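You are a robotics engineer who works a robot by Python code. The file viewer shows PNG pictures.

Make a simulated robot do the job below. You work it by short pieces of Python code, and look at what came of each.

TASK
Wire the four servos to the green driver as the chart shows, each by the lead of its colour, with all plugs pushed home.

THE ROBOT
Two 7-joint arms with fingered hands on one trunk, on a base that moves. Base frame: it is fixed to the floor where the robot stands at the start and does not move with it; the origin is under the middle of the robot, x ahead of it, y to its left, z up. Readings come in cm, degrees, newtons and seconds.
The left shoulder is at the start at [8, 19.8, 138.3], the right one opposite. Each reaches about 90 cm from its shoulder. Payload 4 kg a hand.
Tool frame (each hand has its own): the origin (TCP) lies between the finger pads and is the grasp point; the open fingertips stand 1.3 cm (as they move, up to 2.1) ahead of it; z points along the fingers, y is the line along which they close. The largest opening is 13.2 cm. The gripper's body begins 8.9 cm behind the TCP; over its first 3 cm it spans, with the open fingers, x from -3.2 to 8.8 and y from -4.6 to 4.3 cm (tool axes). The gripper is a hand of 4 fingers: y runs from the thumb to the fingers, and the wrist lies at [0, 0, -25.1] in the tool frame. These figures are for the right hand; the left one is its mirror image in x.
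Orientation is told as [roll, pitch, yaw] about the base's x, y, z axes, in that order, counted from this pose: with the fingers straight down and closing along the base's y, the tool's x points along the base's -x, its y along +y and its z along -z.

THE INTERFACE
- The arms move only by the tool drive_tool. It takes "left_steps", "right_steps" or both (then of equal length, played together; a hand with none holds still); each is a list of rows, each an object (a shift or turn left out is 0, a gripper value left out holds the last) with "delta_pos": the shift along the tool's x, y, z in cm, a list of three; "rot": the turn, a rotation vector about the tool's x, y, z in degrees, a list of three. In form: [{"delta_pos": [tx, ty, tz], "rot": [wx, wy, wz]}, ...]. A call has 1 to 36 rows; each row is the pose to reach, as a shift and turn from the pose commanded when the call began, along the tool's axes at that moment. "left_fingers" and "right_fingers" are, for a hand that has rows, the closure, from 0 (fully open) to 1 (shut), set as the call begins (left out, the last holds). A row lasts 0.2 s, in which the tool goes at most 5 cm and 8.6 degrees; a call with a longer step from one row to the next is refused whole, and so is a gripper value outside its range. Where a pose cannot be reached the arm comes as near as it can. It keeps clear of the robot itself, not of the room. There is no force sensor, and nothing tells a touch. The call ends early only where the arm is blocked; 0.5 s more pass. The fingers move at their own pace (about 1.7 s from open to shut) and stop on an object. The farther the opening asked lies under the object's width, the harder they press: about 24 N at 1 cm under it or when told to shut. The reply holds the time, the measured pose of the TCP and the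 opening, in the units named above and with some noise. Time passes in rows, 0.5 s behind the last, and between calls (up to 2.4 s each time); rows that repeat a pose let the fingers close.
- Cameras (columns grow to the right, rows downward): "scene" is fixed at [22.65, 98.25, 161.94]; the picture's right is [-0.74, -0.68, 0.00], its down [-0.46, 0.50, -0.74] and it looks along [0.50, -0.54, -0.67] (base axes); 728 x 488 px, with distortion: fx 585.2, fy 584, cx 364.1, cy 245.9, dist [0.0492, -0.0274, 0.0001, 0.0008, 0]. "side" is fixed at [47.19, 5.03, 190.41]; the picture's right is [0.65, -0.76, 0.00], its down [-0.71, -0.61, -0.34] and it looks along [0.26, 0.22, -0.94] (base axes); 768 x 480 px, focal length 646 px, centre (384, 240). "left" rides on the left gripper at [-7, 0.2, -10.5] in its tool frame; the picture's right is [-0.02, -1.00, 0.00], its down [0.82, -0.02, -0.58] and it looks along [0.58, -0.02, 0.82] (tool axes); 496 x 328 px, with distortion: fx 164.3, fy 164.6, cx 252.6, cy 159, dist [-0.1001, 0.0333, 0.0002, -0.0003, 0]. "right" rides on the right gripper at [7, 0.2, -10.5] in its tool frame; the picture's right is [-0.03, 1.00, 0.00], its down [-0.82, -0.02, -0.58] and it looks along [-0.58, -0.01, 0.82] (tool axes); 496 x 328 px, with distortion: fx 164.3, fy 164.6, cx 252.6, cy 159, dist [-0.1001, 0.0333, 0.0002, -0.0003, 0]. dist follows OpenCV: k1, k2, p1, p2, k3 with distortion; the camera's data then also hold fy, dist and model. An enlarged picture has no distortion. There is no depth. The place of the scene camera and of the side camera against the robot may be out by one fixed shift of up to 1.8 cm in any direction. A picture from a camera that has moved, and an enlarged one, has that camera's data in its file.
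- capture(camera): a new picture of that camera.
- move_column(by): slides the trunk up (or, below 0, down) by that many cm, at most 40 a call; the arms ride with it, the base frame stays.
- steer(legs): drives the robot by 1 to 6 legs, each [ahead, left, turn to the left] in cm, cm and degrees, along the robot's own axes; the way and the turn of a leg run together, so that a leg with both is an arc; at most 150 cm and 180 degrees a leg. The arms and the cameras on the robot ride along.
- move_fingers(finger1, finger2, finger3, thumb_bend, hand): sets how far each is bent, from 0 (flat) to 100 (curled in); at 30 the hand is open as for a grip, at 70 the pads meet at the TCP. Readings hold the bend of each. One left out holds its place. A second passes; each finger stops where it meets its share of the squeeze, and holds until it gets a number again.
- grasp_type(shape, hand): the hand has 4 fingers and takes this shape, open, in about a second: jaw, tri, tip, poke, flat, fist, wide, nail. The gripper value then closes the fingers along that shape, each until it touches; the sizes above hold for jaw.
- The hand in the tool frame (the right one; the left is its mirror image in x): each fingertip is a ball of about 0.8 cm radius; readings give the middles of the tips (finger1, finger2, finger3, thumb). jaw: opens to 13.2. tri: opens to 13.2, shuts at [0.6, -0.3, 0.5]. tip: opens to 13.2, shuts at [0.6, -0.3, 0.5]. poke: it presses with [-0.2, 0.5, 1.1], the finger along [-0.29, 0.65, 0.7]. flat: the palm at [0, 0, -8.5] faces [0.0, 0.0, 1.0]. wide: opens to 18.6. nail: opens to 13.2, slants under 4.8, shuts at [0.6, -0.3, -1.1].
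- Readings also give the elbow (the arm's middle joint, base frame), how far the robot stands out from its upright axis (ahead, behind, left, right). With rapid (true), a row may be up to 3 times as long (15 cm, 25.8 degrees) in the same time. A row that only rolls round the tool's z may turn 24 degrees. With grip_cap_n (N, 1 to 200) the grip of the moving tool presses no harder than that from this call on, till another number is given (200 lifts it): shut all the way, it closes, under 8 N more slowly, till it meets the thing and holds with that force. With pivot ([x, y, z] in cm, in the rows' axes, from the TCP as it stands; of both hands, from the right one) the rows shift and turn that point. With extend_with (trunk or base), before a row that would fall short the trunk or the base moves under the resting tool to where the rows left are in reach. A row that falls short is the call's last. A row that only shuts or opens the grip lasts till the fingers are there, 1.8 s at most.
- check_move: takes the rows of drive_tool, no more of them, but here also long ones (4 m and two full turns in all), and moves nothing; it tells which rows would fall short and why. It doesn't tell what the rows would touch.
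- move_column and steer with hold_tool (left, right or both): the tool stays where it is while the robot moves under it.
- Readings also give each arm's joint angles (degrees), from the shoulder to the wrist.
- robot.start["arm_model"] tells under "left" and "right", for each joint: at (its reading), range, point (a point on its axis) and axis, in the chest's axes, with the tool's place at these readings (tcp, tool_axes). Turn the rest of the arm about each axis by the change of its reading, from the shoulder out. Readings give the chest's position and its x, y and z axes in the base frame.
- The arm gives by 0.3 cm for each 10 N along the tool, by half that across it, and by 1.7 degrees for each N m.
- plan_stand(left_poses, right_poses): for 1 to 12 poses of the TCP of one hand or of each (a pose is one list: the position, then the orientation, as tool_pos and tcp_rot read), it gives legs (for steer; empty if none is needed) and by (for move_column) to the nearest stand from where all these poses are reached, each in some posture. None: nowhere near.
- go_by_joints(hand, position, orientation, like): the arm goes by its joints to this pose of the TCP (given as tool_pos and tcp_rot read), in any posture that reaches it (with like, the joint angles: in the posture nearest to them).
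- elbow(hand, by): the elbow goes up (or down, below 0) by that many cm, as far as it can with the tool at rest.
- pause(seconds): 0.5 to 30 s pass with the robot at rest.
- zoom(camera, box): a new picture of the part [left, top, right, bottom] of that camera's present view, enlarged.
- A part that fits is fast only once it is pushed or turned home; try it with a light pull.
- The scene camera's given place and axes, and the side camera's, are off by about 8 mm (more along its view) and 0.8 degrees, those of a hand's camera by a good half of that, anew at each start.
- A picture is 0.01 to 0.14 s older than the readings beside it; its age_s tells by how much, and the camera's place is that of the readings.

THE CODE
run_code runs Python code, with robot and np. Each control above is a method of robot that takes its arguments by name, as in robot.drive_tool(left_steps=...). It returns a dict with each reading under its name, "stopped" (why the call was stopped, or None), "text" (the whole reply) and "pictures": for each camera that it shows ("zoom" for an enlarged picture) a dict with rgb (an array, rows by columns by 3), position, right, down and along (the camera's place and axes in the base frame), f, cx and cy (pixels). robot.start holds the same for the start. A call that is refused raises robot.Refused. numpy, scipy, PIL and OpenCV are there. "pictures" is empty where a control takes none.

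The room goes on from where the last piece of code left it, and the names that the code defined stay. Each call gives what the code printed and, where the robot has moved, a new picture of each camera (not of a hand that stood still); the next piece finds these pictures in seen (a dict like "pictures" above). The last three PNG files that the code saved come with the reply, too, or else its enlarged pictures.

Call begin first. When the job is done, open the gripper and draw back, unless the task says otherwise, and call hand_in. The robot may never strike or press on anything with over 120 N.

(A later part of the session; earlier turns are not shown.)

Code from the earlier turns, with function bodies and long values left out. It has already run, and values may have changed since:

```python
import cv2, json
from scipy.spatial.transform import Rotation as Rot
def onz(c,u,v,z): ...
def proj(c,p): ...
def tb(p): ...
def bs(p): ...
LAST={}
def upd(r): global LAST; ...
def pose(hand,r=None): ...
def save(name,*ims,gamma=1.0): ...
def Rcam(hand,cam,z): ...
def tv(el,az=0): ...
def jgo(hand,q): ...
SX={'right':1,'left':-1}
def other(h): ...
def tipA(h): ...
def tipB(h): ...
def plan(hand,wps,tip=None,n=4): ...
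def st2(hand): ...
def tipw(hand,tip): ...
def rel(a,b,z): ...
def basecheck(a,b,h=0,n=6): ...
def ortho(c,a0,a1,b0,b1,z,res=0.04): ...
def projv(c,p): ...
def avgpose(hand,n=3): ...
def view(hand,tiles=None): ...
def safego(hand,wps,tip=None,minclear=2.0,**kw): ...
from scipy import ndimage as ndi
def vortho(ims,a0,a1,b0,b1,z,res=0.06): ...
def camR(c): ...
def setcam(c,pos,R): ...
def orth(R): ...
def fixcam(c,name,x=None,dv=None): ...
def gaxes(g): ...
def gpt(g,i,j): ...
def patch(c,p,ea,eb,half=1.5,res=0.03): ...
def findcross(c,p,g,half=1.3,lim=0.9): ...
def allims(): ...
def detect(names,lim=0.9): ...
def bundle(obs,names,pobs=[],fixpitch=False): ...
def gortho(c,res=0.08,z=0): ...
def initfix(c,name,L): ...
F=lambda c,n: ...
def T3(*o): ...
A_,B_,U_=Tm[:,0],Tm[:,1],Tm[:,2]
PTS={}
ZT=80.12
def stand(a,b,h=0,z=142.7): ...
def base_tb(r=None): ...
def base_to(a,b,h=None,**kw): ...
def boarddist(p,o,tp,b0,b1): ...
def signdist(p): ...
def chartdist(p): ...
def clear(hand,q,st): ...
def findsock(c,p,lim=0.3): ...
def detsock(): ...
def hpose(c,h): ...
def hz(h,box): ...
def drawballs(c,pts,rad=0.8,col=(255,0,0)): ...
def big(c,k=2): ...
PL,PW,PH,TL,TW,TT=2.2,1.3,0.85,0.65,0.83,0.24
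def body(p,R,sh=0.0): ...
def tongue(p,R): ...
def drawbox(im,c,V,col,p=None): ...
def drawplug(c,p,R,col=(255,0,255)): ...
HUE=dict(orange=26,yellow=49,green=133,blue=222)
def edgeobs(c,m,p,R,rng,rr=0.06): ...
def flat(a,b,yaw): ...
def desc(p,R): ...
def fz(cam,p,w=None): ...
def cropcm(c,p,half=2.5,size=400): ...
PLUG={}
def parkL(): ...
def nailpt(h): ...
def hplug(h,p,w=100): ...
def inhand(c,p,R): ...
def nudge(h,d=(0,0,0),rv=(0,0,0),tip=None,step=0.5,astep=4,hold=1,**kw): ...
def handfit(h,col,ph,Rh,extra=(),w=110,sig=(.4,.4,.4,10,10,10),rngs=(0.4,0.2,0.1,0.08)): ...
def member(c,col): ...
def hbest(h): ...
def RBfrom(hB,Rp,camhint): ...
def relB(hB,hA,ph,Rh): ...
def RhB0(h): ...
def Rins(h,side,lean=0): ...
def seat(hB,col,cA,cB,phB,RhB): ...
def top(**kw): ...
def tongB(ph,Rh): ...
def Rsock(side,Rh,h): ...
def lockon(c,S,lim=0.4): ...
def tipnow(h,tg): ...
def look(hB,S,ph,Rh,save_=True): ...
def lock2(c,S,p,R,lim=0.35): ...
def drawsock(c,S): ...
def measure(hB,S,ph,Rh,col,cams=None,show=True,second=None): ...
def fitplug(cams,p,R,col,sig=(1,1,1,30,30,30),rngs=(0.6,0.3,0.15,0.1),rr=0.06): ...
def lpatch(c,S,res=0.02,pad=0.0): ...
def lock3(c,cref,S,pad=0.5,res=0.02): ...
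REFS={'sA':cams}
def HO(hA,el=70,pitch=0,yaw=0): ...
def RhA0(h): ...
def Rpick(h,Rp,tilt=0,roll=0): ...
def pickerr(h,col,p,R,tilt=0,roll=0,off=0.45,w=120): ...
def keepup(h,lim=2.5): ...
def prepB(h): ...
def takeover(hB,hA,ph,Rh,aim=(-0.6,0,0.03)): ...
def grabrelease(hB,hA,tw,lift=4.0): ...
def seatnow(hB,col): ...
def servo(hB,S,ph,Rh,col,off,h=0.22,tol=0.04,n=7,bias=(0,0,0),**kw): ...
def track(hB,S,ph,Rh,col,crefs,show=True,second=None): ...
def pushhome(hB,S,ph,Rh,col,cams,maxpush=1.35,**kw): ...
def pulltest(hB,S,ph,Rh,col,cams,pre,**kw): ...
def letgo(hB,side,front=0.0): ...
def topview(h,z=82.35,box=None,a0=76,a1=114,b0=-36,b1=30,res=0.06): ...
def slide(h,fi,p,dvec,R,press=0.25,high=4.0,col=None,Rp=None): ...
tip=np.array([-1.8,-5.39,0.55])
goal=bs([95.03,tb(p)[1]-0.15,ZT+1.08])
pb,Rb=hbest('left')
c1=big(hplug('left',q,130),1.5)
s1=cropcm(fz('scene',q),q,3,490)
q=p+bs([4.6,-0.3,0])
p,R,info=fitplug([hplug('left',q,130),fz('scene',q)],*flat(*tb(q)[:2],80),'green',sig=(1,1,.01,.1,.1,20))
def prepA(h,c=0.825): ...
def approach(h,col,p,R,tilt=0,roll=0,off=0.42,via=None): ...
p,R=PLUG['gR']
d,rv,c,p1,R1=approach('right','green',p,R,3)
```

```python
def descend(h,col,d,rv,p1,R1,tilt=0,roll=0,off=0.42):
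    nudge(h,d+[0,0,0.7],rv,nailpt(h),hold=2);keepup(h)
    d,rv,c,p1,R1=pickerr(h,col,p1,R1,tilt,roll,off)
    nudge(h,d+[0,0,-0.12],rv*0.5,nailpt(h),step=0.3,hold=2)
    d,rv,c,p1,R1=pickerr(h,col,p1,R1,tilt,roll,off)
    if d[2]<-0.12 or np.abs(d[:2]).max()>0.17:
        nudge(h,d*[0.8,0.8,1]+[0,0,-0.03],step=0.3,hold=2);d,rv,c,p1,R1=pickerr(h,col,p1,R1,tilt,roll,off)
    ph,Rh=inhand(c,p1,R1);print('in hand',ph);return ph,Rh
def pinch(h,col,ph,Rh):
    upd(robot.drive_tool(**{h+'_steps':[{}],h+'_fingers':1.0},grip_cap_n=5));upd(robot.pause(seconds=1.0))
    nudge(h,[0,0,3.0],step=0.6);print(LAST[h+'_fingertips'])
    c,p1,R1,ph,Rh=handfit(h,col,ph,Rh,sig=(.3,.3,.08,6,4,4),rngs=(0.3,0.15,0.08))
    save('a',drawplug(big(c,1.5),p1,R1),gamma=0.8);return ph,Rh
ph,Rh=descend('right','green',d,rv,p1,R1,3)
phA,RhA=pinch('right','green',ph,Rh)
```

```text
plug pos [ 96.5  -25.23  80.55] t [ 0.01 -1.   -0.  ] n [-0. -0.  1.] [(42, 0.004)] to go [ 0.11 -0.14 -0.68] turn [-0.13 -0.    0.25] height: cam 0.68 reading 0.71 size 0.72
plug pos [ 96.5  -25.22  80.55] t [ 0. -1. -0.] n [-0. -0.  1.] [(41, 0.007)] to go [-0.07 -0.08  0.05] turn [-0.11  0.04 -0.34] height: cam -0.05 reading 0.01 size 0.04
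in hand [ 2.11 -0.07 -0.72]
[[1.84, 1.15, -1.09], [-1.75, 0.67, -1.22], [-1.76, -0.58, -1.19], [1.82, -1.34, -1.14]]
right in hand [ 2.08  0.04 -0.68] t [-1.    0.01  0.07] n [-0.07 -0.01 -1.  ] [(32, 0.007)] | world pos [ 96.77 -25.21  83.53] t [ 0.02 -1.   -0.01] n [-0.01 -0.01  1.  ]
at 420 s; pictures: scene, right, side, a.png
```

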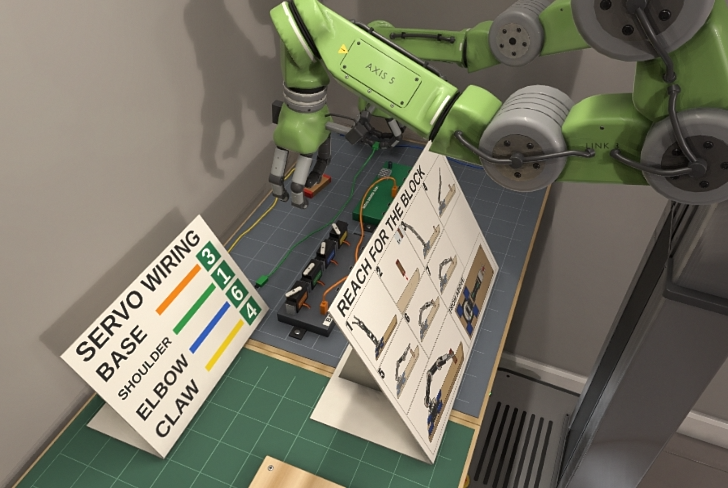

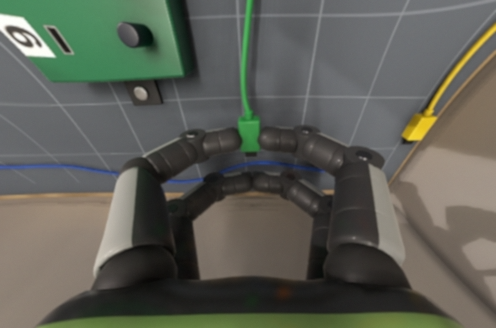

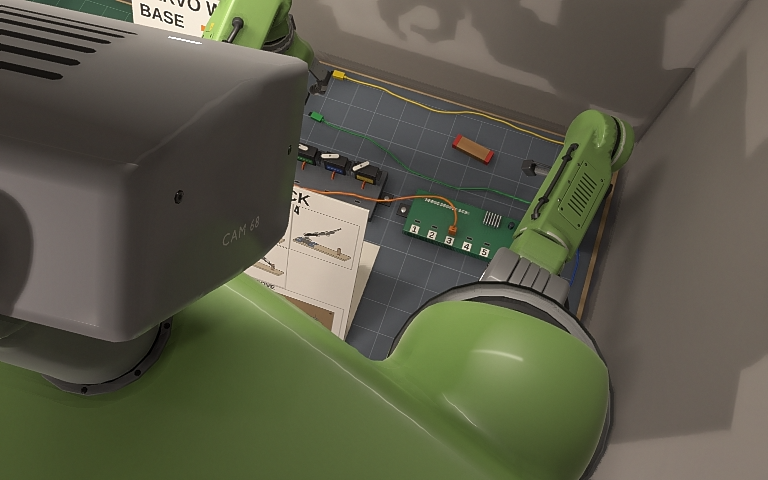

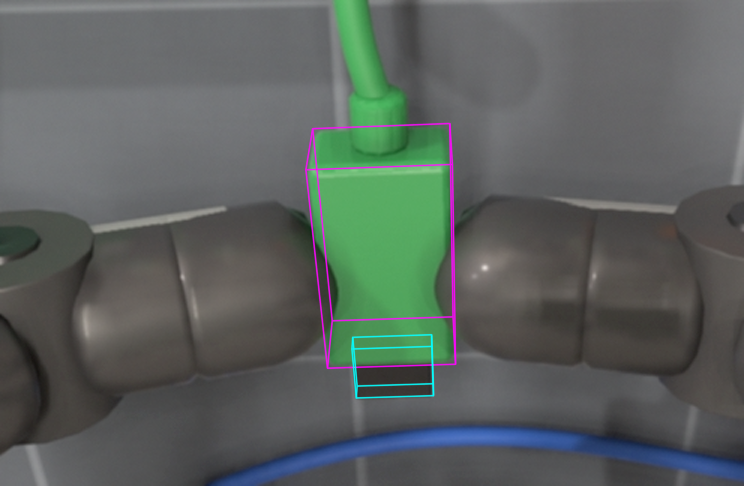

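```python
safego('right',[(bs([99,-25,94]),None)],tip=phA,step=1.5,hold=1)
def findplug(col,near,cam='scene',yaws=None,cams=None):
    q=bs([near[0],near[1],ZT+PH/2]);cams=cams or [fz(cam,q)];best=None
    m=member(cams[0],col)>0.08;sc_=cams[0]['f']/((q-cams[0]['position'])@cams[0]['along'])
    dt=ndi.distance_transform_edt(m);u0,v0=proj(cams[0],q);yy,xx=np.mgrid[:m.shape[0],:m.shape[1]]
    dt[np.hypot(xx-u0,yy-v0)>7*sc_]=0;v,u=np.unravel_index(dt.argmax(),dt.shape);q=tb(onz(cams[0],u,v,ZT+0.5))
    for y in (yaws or [near[2]-30,near[2],near[2]+30]):
        p,R,info=fitplug(cams,*flat(q[0],q[1],y),col,sig=(1,1,.01,.1,.1,25));s=sum(i[1] or 1 for i in info)/max(1,sum(i[0] for i in info))
        if best is None or s<best[0]: best=(s,p,R,info)
    print(col,desc(*best[1:3]),best[3]);return best[1],best[2],cams[0]
p,R,c=findplug('green',(101,18,85));PLUG['gL']=(p,R)
save('a',drawplug(c,p,R),gamma=0.8)
```

```text
green pos [100.87  18.15  80.54] t [ 0.15  0.99 -0.  ] n [0. 0. 1.] [(28, 0.011)]
at 422 s; pictures: scene, right, side, a.png
```

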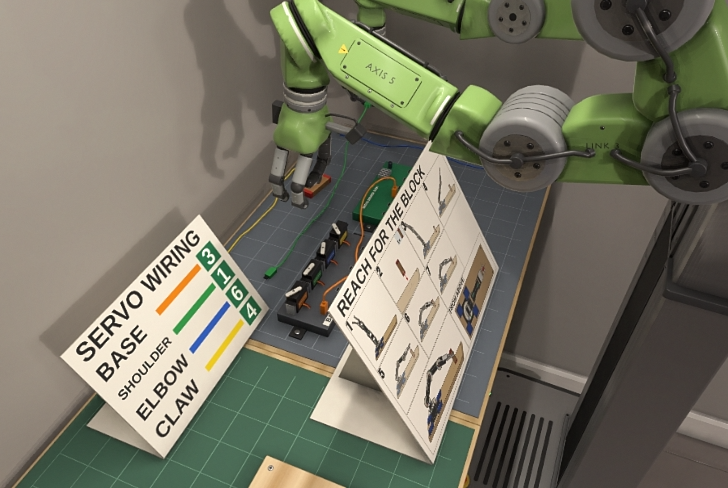

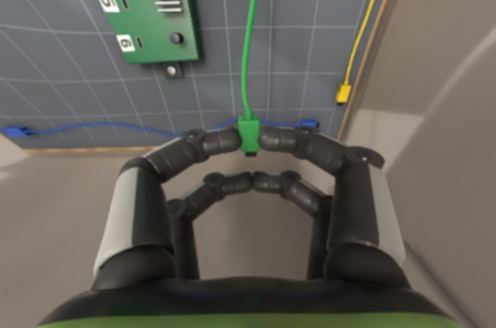

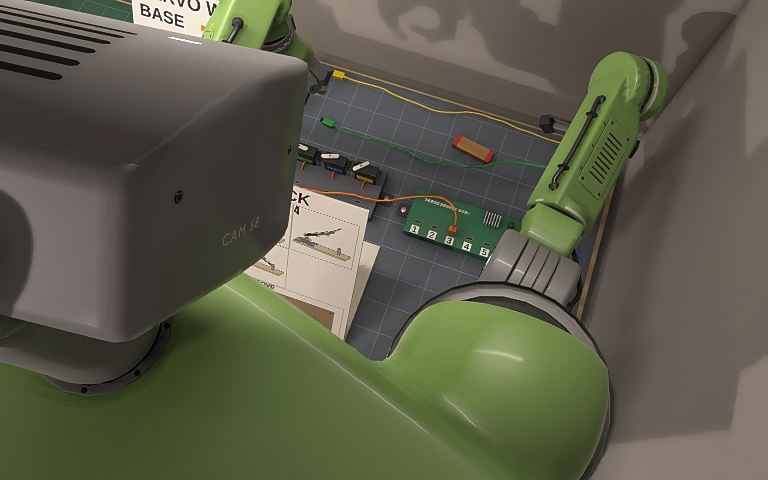

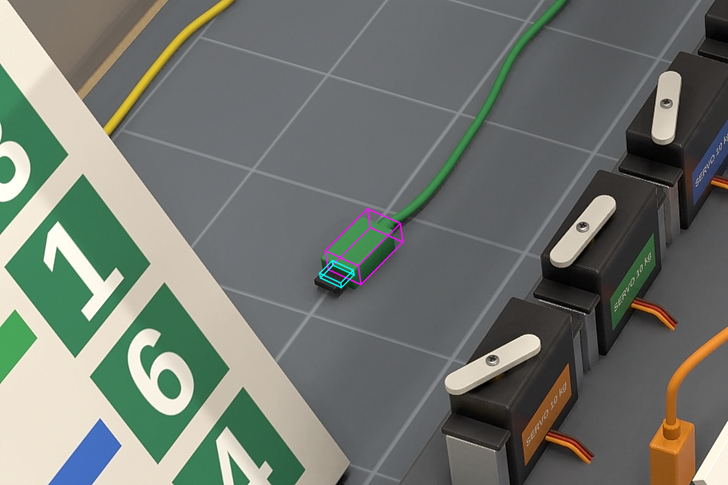

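```python
Rp=HO('right',70,0,0);RA=Rp@RhA.T;G=np.array([94,7,97.])
safego('right',[(bs([96,-14,96]),Rcam('right',[1,.3,0],[0,.2,-1])),(bs([95,-4,97]),Rcam('right',[1,0,.3],[0,1,-.6])),(bs(G),RA)],tip=phA,step=2,astep=6,hold=1);st2('right')
c,p1,R1,ph,Rh=handfit('right','green',phA,RhA,sig=(.1,.1,.05,3,3,3),rngs=(0.15,0.08))
save('a',drawplug(big(c,1.5),p1,R1),big(hplug('right',bs(G),300),1.5),gamma=0.8)
```

```text
right tcp [93.12  7.65 94.84] q [  -1.   11.   37.   11.  121. -110.   25.] chest z 140.7 ('sign', (13.1, 'arm3'))
right in hand [ 2.07  0.05 -0.67] t [-1.    0.01  0.07] n [-0.07 -0.01 -1.  ] [(22, 0.009)] | world pos [93.89  7.13 96.84] t [-0.34  0.   -0.94] n [-0.01 -1.    0.  ]
at 429 s; pictures: scene, right, side, a.png
```

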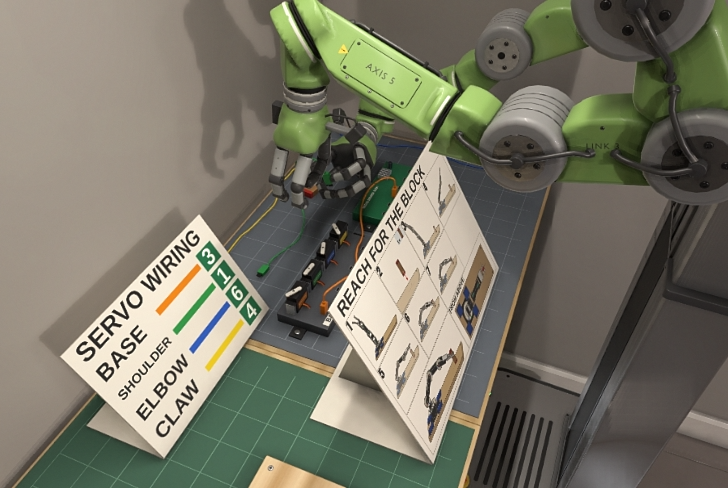

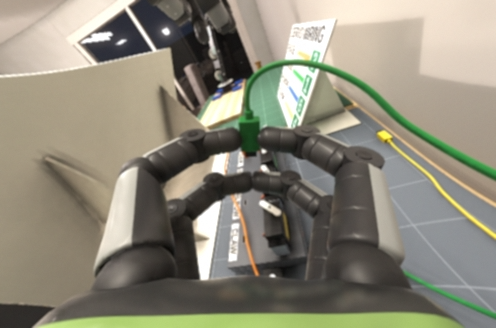

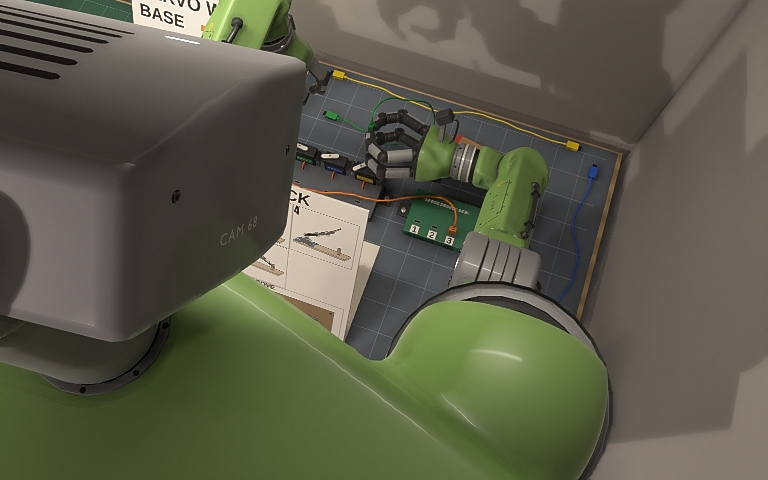

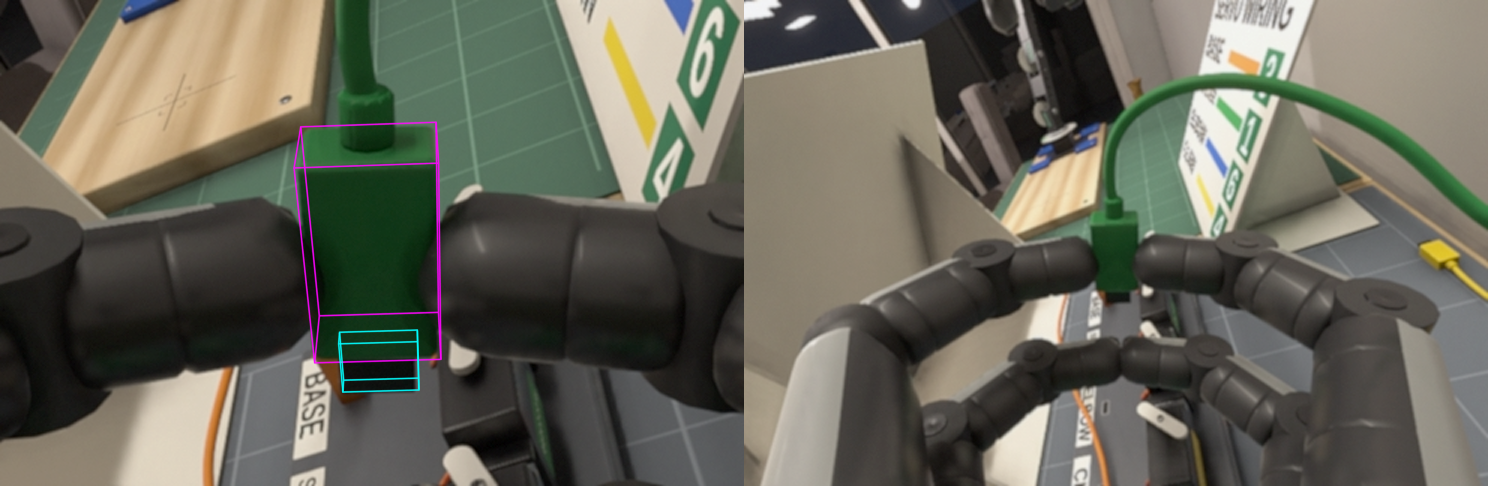

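```python
def standoff(hB,hA,ph,Rh,sweep=0.0,side=8):
    pa,Ra=hbest(hA);Gw=pa+Ra@ph;Rp=Ra@Rh;tw=Rp[:,0];RB=RBfrom(hB,Rp,-A_);cs=RB[:,0]*SX[hB];out=-SX[hB]*B_
    w=[(Gw-8*tw+sweep*cs+side*out,RB),(Gw-7.5*tw+sweep*cs,RB),(Gw-2.6*tw+sweep*cs,RB)]
    safego(hB,w,tip=tipB(hB),step=1.5,hold=1)
    if sweep: safego(hB,[(Gw-2.6*tw,RB)],tip=tipB(hB),step=0.6,hold=1)
    st2(hB);st2(hA);return tw
ph,Rh=phA,RhA
tw=standoff('left','right',ph,Rh,sweep=1.0)
Gw,Rp=takeover('left','right',ph,Rh,aim=(-0.57,0,0.03))
save('a',big(hplug('right',Gw-tw*0.5,130),1.5),big(hplug('left',Gw,130),1.5),gamma=0.6)
```

```text
left tcp [ 93.24   7.12 100.36] q [ -16.   11.   71.   11.   66. -147.  -12.] chest z 140.98 ('back', (7.6, 'wrist'))
right tcp [93.18  7.78 94.86] q [  -1.   11.   36.   10.  121. -110.   24.] chest z 140.98 ('sign', (13.2, 'arm3'))
B tip in plug axes (t,w,n) [-2.6  -0.07  0.04] B z [1. 0. 0.] B y [-0.  0.  1.]
B tip in plug axes (t,w,n) [-0.64  0.04  0.04] B z [1. 0. 0.] B y [-0.  0.  1.]
[[-1.79, -1.96, -2.87], [1.8, 1.82, 0.48], [1.77, -1.85, 0.52], [-1.83, -3.85, 0.05]]
at 436 s; pictures: scene, left, side, a.png
```

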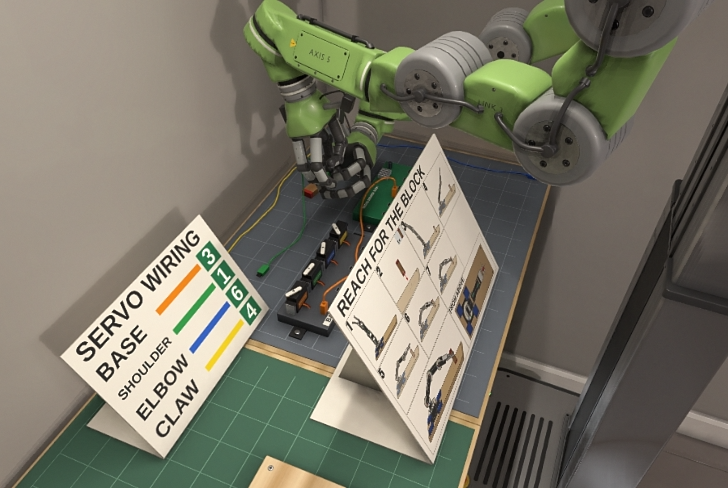

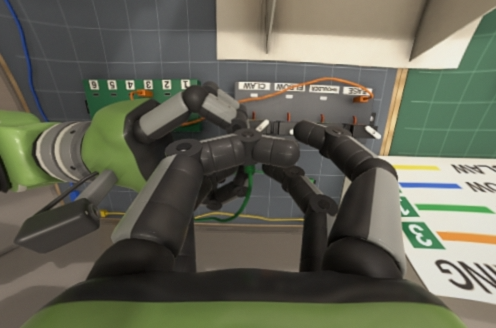

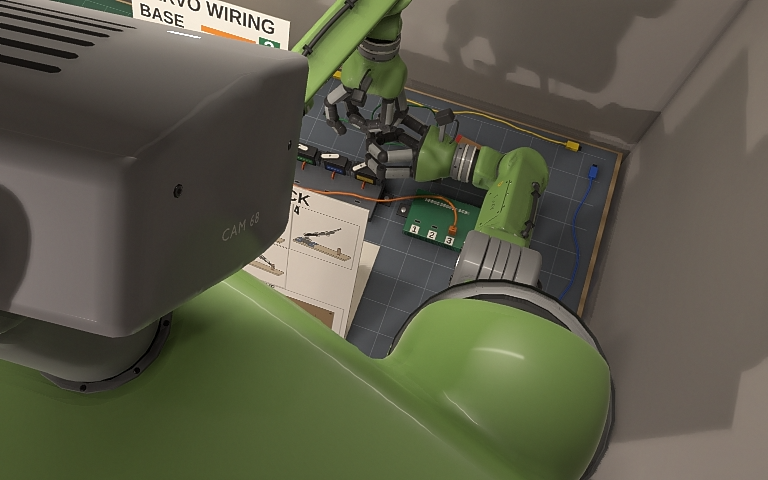

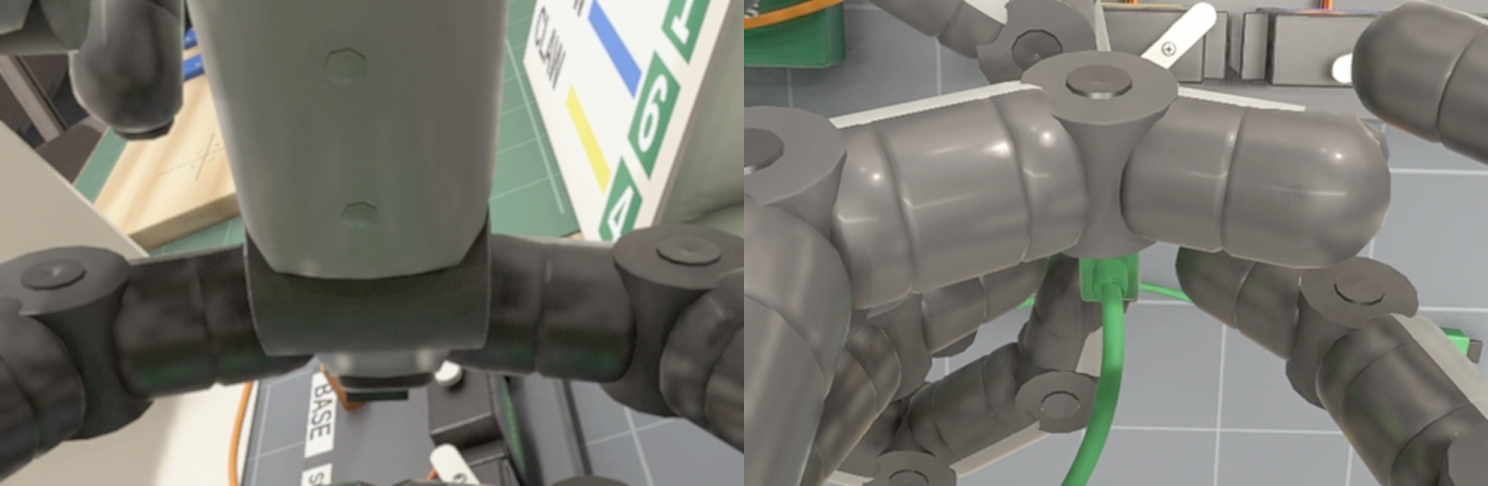

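```python
grabrelease('left','right',tw,4.0)
pw=tipw('left',tipB('left')+[0,0,1.1]);cA=hplug('right',pw,90);cB=hplug('left',pw,90)
def hsvat(c,p): 
    u,v=proj(c,p);x=c['rgb'][int(v)-2:int(v)+3,int(u)-2:int(u)+3].reshape(-1,3).mean(0);return x,cv2.cvtColor((x/255).astype(np.float32)[None,None],cv2.COLOR_RGB2HSV)[0,0]
hp,HR=cB['hp'];q=hp+HR@(tipB('left')+[0,0,1.3]);print(hsvat(cA,q),hsvat(cB,q-HR[:,0]*0.65))
cD=REFS['d3'];print('driver',hsvat(cD[0],PTS['d3']+1.5*A_+1.0*B_),hsvat(cD[1],PTS['d3']+1.0*A_-0.8*B_))
phB,RhB=seatnow('left','green')
```

```text
[[-1.79, -1.96, -2.87], [1.77, 1.15, 0.48], [1.88, -0.97, 0.42], [-1.82, -3.84, 0.12]] [[1.84, 1.15, -1.09], [-1.75, 0.67, -1.22], [-1.76, -0.58, -1.19], [1.86, -1.31, -1.09]]
[[1.83, 2.76, -1.07], [-1.8, 2.66, -1.09], [-1.8, -2.6, -1.15], [1.82, -2.69, -1.11]]
[[-1.79, 2.5, 0.3], [1.82, 1.24, 0.48], [1.77, -0.84, 0.26], [-1.82, -2.98, 0.54]]
(array([ 5.4 , 24.16,  6.44]), array([123.33,   0.78,   0.09], dtype=float32)) (array([ 61.24, 160.36,  75.84]), array([128.84,   0.62,   0.63], dtype=float32))
driver (array([34.72, 80.2 , 50.36]), array([140.63,   0.57,   0.31], dtype=float32)) (array([ 82.56, 107.36,  83.2 ]), array([121.55,   0.23,   0.42], dtype=float32))
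from A [1.92 0.01 1.36] [ 0.09  0.06 -1.28] [(16, 0.007)] | from B [1.52 0.08 1.36] [-1.89  4.34 -1.28] [(25, 0.023)]
at 444 s; pictures: scene, right, left, side, a.png
```

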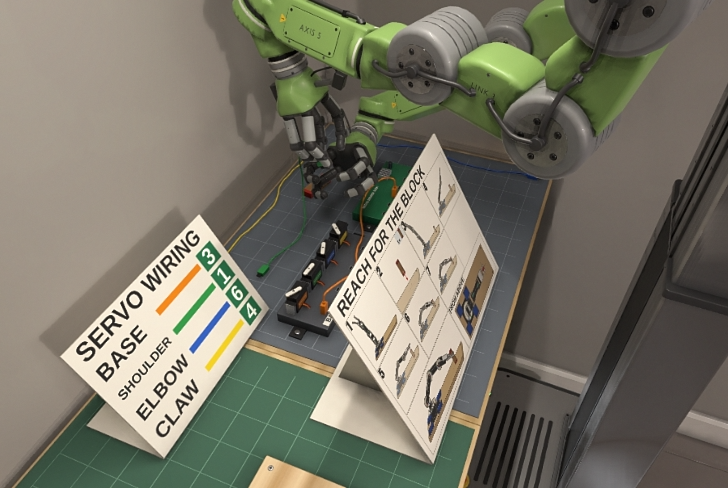

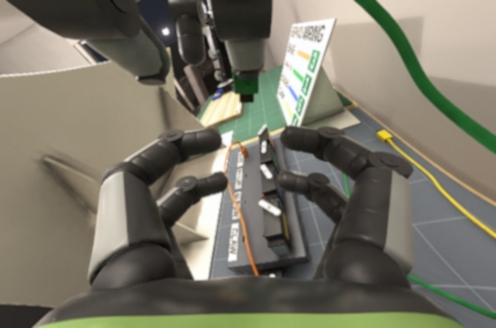

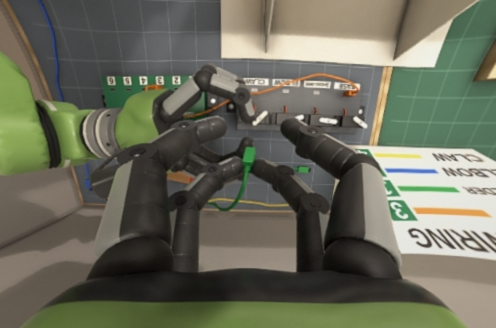

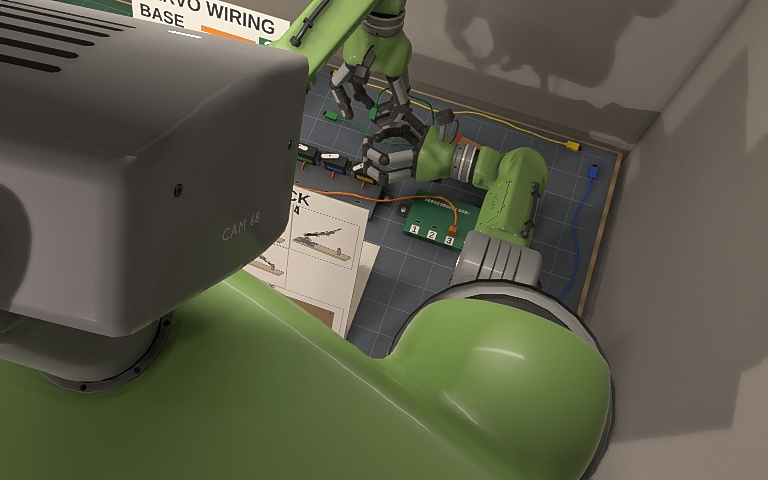

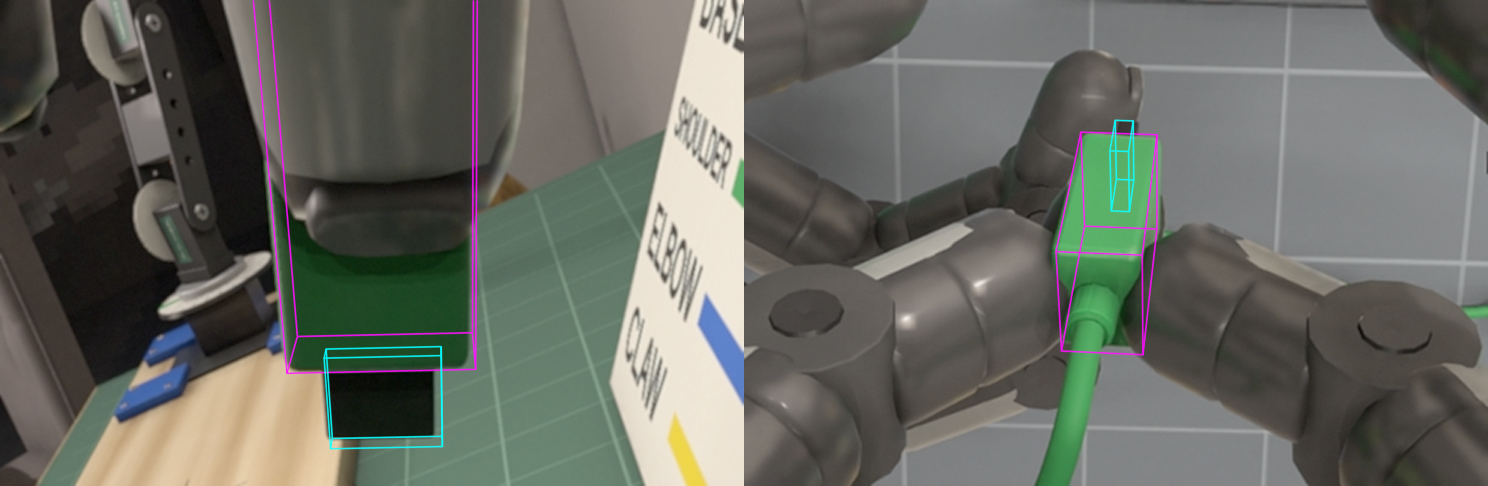

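```python
def member(c,col):
    hsv=cv2.cvtColor(cv2.GaussianBlur(c['rgb'].astype(np.float32)/255,(0,0),0.7),cv2.COLOR_RGB2HSV)
    dh=np.abs((hsv[...,0]-HUE[col]+180)%360-180)
    s0=dict(orange=0.5,yellow=0.45,green=0.42,blue=0.35)[col]
    return hsv[...,1]*np.sqrt(hsv[...,2])*0.8*np.clip((30-dh)/12,0,1)*np.clip((hsv[...,1]-s0+0.15)/0.3,0,1)*np.clip(hsv[...,2]/0.06-0.3,0,1)
HUE['green']=125
c0=cB;upd(robot.pause(seconds=3));print(LAST['left_fingertips'])
cB=hplug('left',pw,83);hp,HR=cB['hp']
p_,R_,i_=fitplug([cB],hp+HR@phB,HR@RhB,'green',sig=(.2,.3,.3,6,8,2),rngs=(0.2,0.12,0.08));ph_,Rh_=inhand(cB,p_,R_);print(ph_,Rot.from_matrix(RhB0('left').T@Rh_).as_rotvec(degrees=True),i_)
save('a',cropcm(c0,p_,2,500),cropcm(cB,p_,2,500),drawplug(cropcm(cB,p_,2,500),p_,R_),gamma=0.7)
save('b',cropcm(fz('side',p_),p_,3,500),cropcm(fz('scene',p_),p_,3,500),gamma=0.7)
```

```text
[[-1.78, 2.59, 0.39], [1.82, 1.24, 0.48], [1.77, -0.84, 0.26], [-1.82, -2.98, 0.54]]
[1.55 0.16 1.39] [ 5.9   6.57 -1.55] [(29, 0.01)]
at 447 s; pictures: scene, side, a.png, b.png
```

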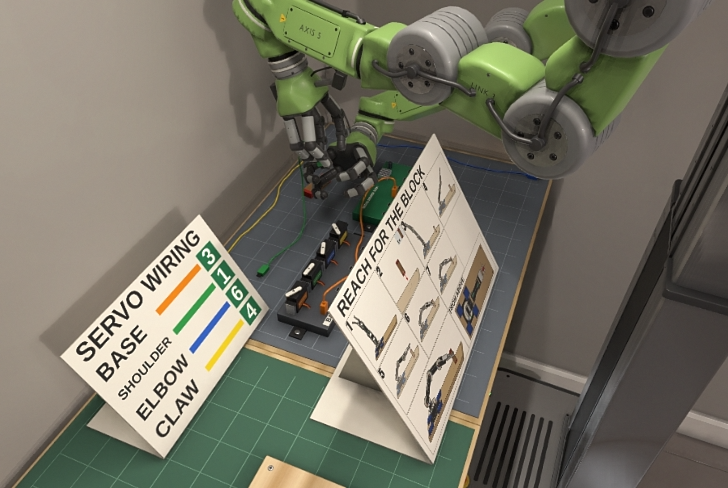

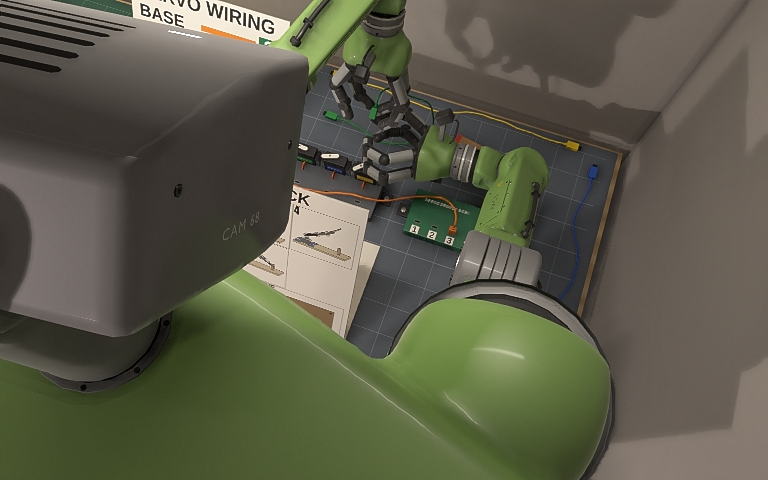

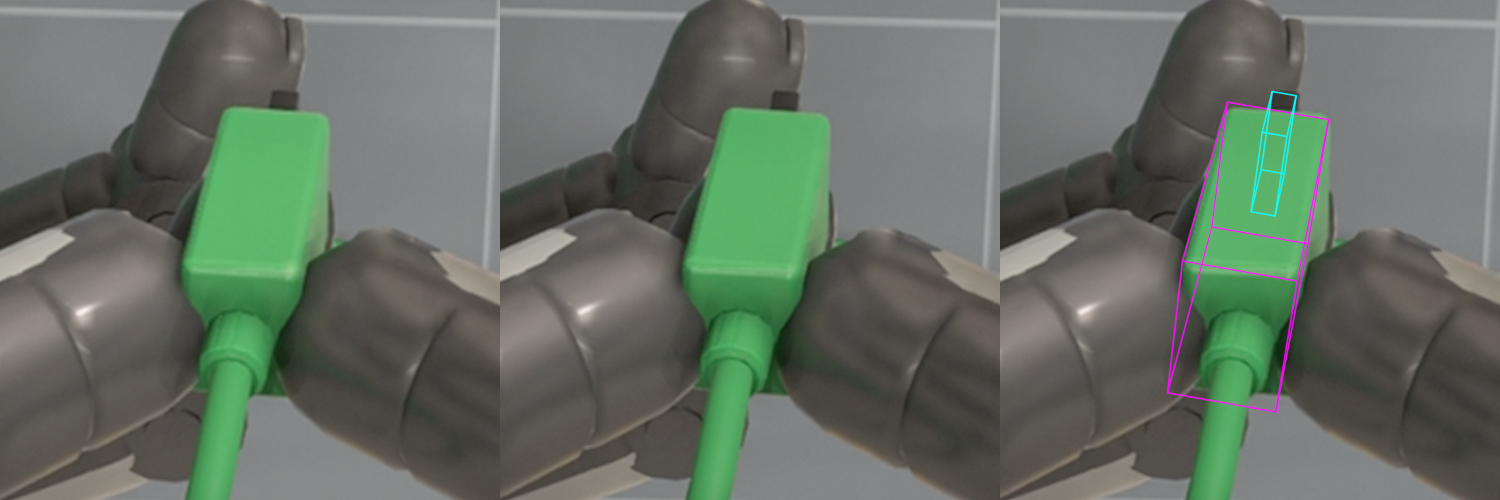

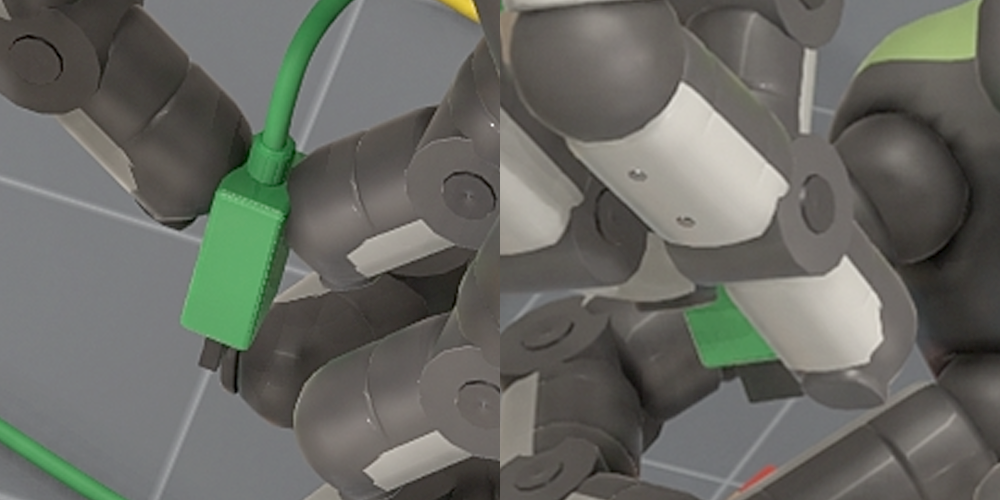

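```python
Rh0=RhB0('left')@Rot.from_rotvec([0,6.5,-1],degrees=True).as_matrix();ph0=np.array([1.65,0.12,1.3])
cs_=fz('side',p_);cB=hplug('left',pw,83);hp,HR=cB['hp'];Rm=Rot.from_matrix([HR,pose('left')[1]]).mean().as_matrix()
p2,R2,i2=fitplug([cs_],hp+HR@ph0,Rm@Rh0,'green',sig=(.3,.1,.3,2,6,2),rngs=(0.3,0.15,0.08));print(Rot.from_matrix((Rm@RhB0('left')).T@R2).as_rotvec(degrees=True),i2,HR.T@(p2-hp))
p3,R3,i3=fitplug([cB],hp+HR@ph0,HR@Rm.T@R2,'green',sig=(.05,.2,.2,1,2,0.7),rngs=(0.2,0.12,0.08));phB,RhB=inhand(cB,p3,R3);print(phB,Rot.from_matrix(RhB0('left').T@RhB).as_rotvec(degrees=True),i3)
save('a',drawplug(cropcm(cs_,p2,2,500),p2,R2),drawplug(cropcm(cB,p3,2,500),p3,R3),gamma=0.7)
```

```text
[-2.32  7.8  -0.71] [(32, 0.022)] [1.65 0.07 1.29]
[1.5  0.09 1.3 ] [-2.04  6.47 -0.72] [(23, 0.007)]
at 447 s; pictures: a.png
```

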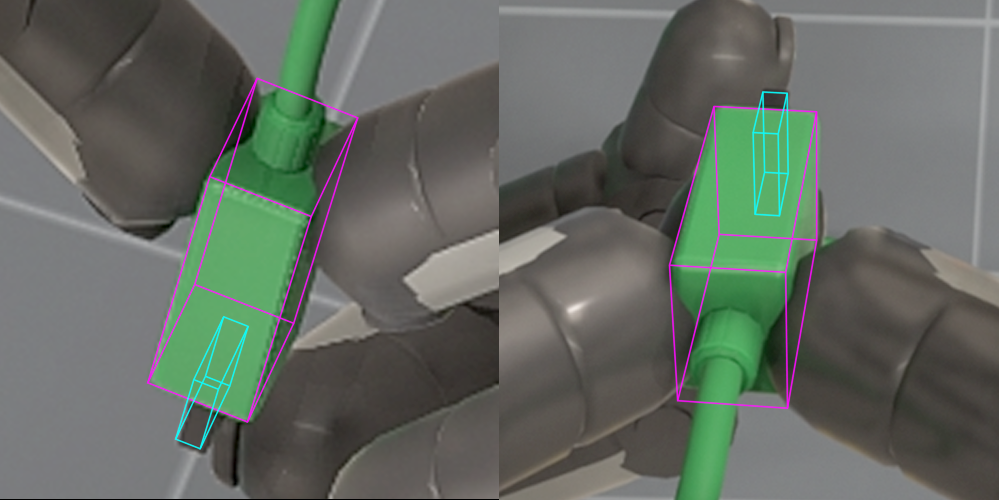

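```python
phB=np.array([1.56,0.09,1.36]);RhB=RhB0('left')@Rot.from_rotvec([-1.8,7.0,-0.7],degrees=True).as_matrix()
pa,Ra=pose('right')
safego('right',[(pa-6*B_,None),(bs([87,0,95]),Rcam('right',[0,0,1],[0,1,-0.35]))],step=2);st2('right')
top(hold_tool='both')
S=PTS['sB'];RI=Rsock(1,RhB,'left');tg=tongB(phB,RhB)
safego('left',[(bs([91,13,97]),Rcam('left',[-1,1,0],[-0.1,0,-1])),(S+bs([0.3,-1,10]),RI)],tip=tg,step=1.5,astep=5,hold=1,minclear=1.0);keepup('left',9)
safego('left',[(S+[0,0,5],RI)],tip=tg,step=1,hold=1,minclear=1.0);keepup('left',9);st2('left')
safego('right',[(bs([85,3.5,93]),Rcam('right',[-0.3,0,1],[0.1,1,-0.35]))],step=2);st2('right')
save('a',big(hplug('right',S+[0,0,3],130),1.5),big(hplug('left',S+[0,0,3],130),1.5),gamma=0.6)
```

```text
right tcp [87.25 -0.08 95.1 ] q [  10.  -22.   65.   30.  107. -116.   19.] chest z 140.91 ('right', (7.6, 'wrist'))
chest 142.42
elbow (7.1, 'palm')
elbow (6.8, 'arm4')
left tcp [87.28 20.58 90.19] q [  -1.  -30.   95.   14.   33. -103. -147.] chest z 143.32 ('sign', (6.8, 'arm4'))
right tcp [85.03  3.19 92.88] q [   5.  -27.   57.   38.  103. -101.   -7.] chest z 143.32 ('sign', (6.2, 'cam'))
at 461 s; pictures: scene, right, left, side, a.png
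```

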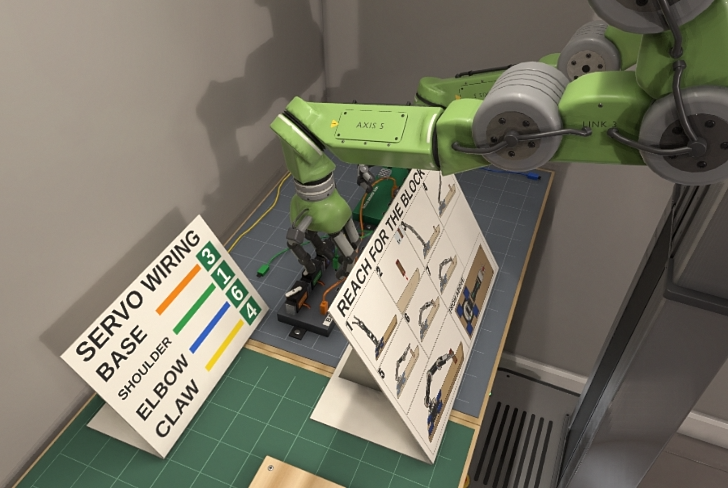

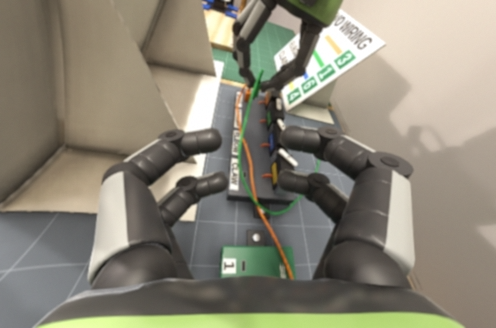

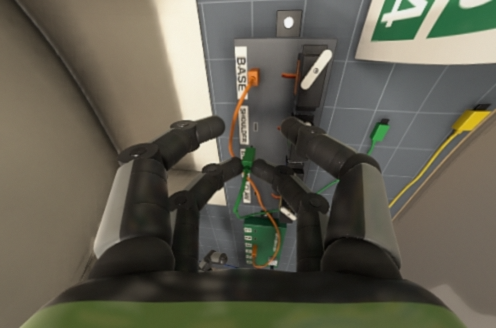

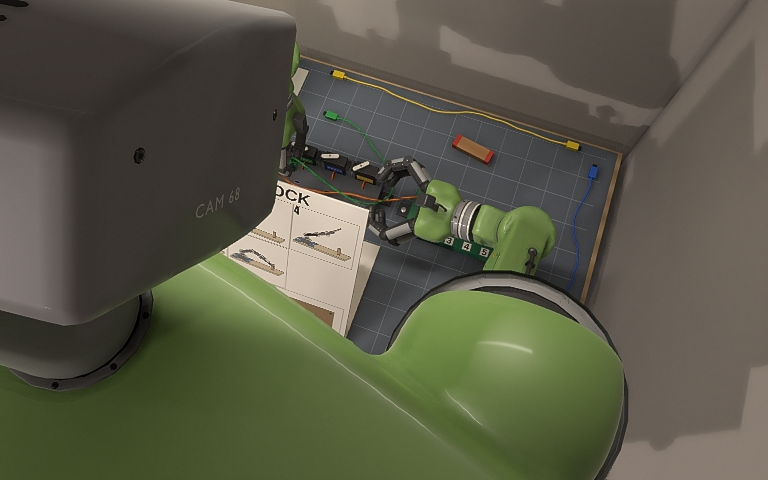

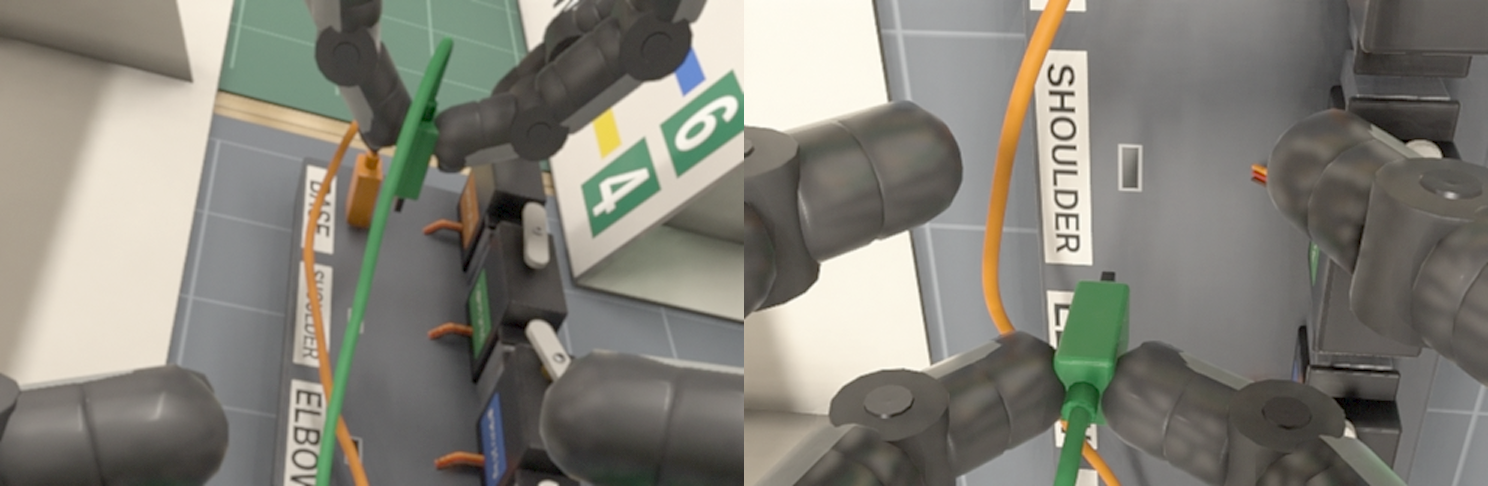

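```python
upd(robot.move_fingers(finger1=42,thumb_bend=71,hand='left'));upd(robot.pause(seconds=0.6));print(LAST['left_fingertips'])
safego('right',[(bs([87.5,4,93]),Rcam('right',[0.1,0,1],[0.0,1,-0.35]))],step=2);st2('right')
pt,R=tipnow('left',tg)
nudge('left',S+[0,0,1.1]-pt,Rot.from_matrix(RI@R.T).as_rotvec(degrees=True),tg,step=0.5,hold=2);keepup('left',9);st2('left')
off,cams,Rw=measure('left',S,phB,RhB,'green')
```

```text
[[-1.83, 5.45, 0.62], [1.83, 1.3, 0.61], [1.76, -0.7, 0.39], [-1.74, -0.66, 0.35]]
right tcp [87.48  4.29 92.91] q [   3.  -16.   56.   26.  103. -104.   16.] chest z 143.32 ('sign', (9.1, 'knuckle'))
elbow (4.4, 'arm4')
left tcp [87.17 20.74 86.22] q [  -1.  -26.   92.    5.   29.  -93. -152.] chest z 143.37 ('sign', (4.4, 'arm4'))
B (30, 83.7, [-0.02, -0.04, 0.03]) [(19, 0.007)] A (44, 37.6, [0.01, 0.1, 0.11]) [(31, 0.026)]
  offset [-0.18 -0.04  0.91] gap [0.02, 0.02] | B alone [-0.15  0.03  1.01] reading [0.03 0.14 0.81] t [-0.01 -0.   -1.  ] w [-0. -1.  0.] seat [1.53 0.13 1.37]
at 466 s; pictures: scene, right, left, side, a.png
```

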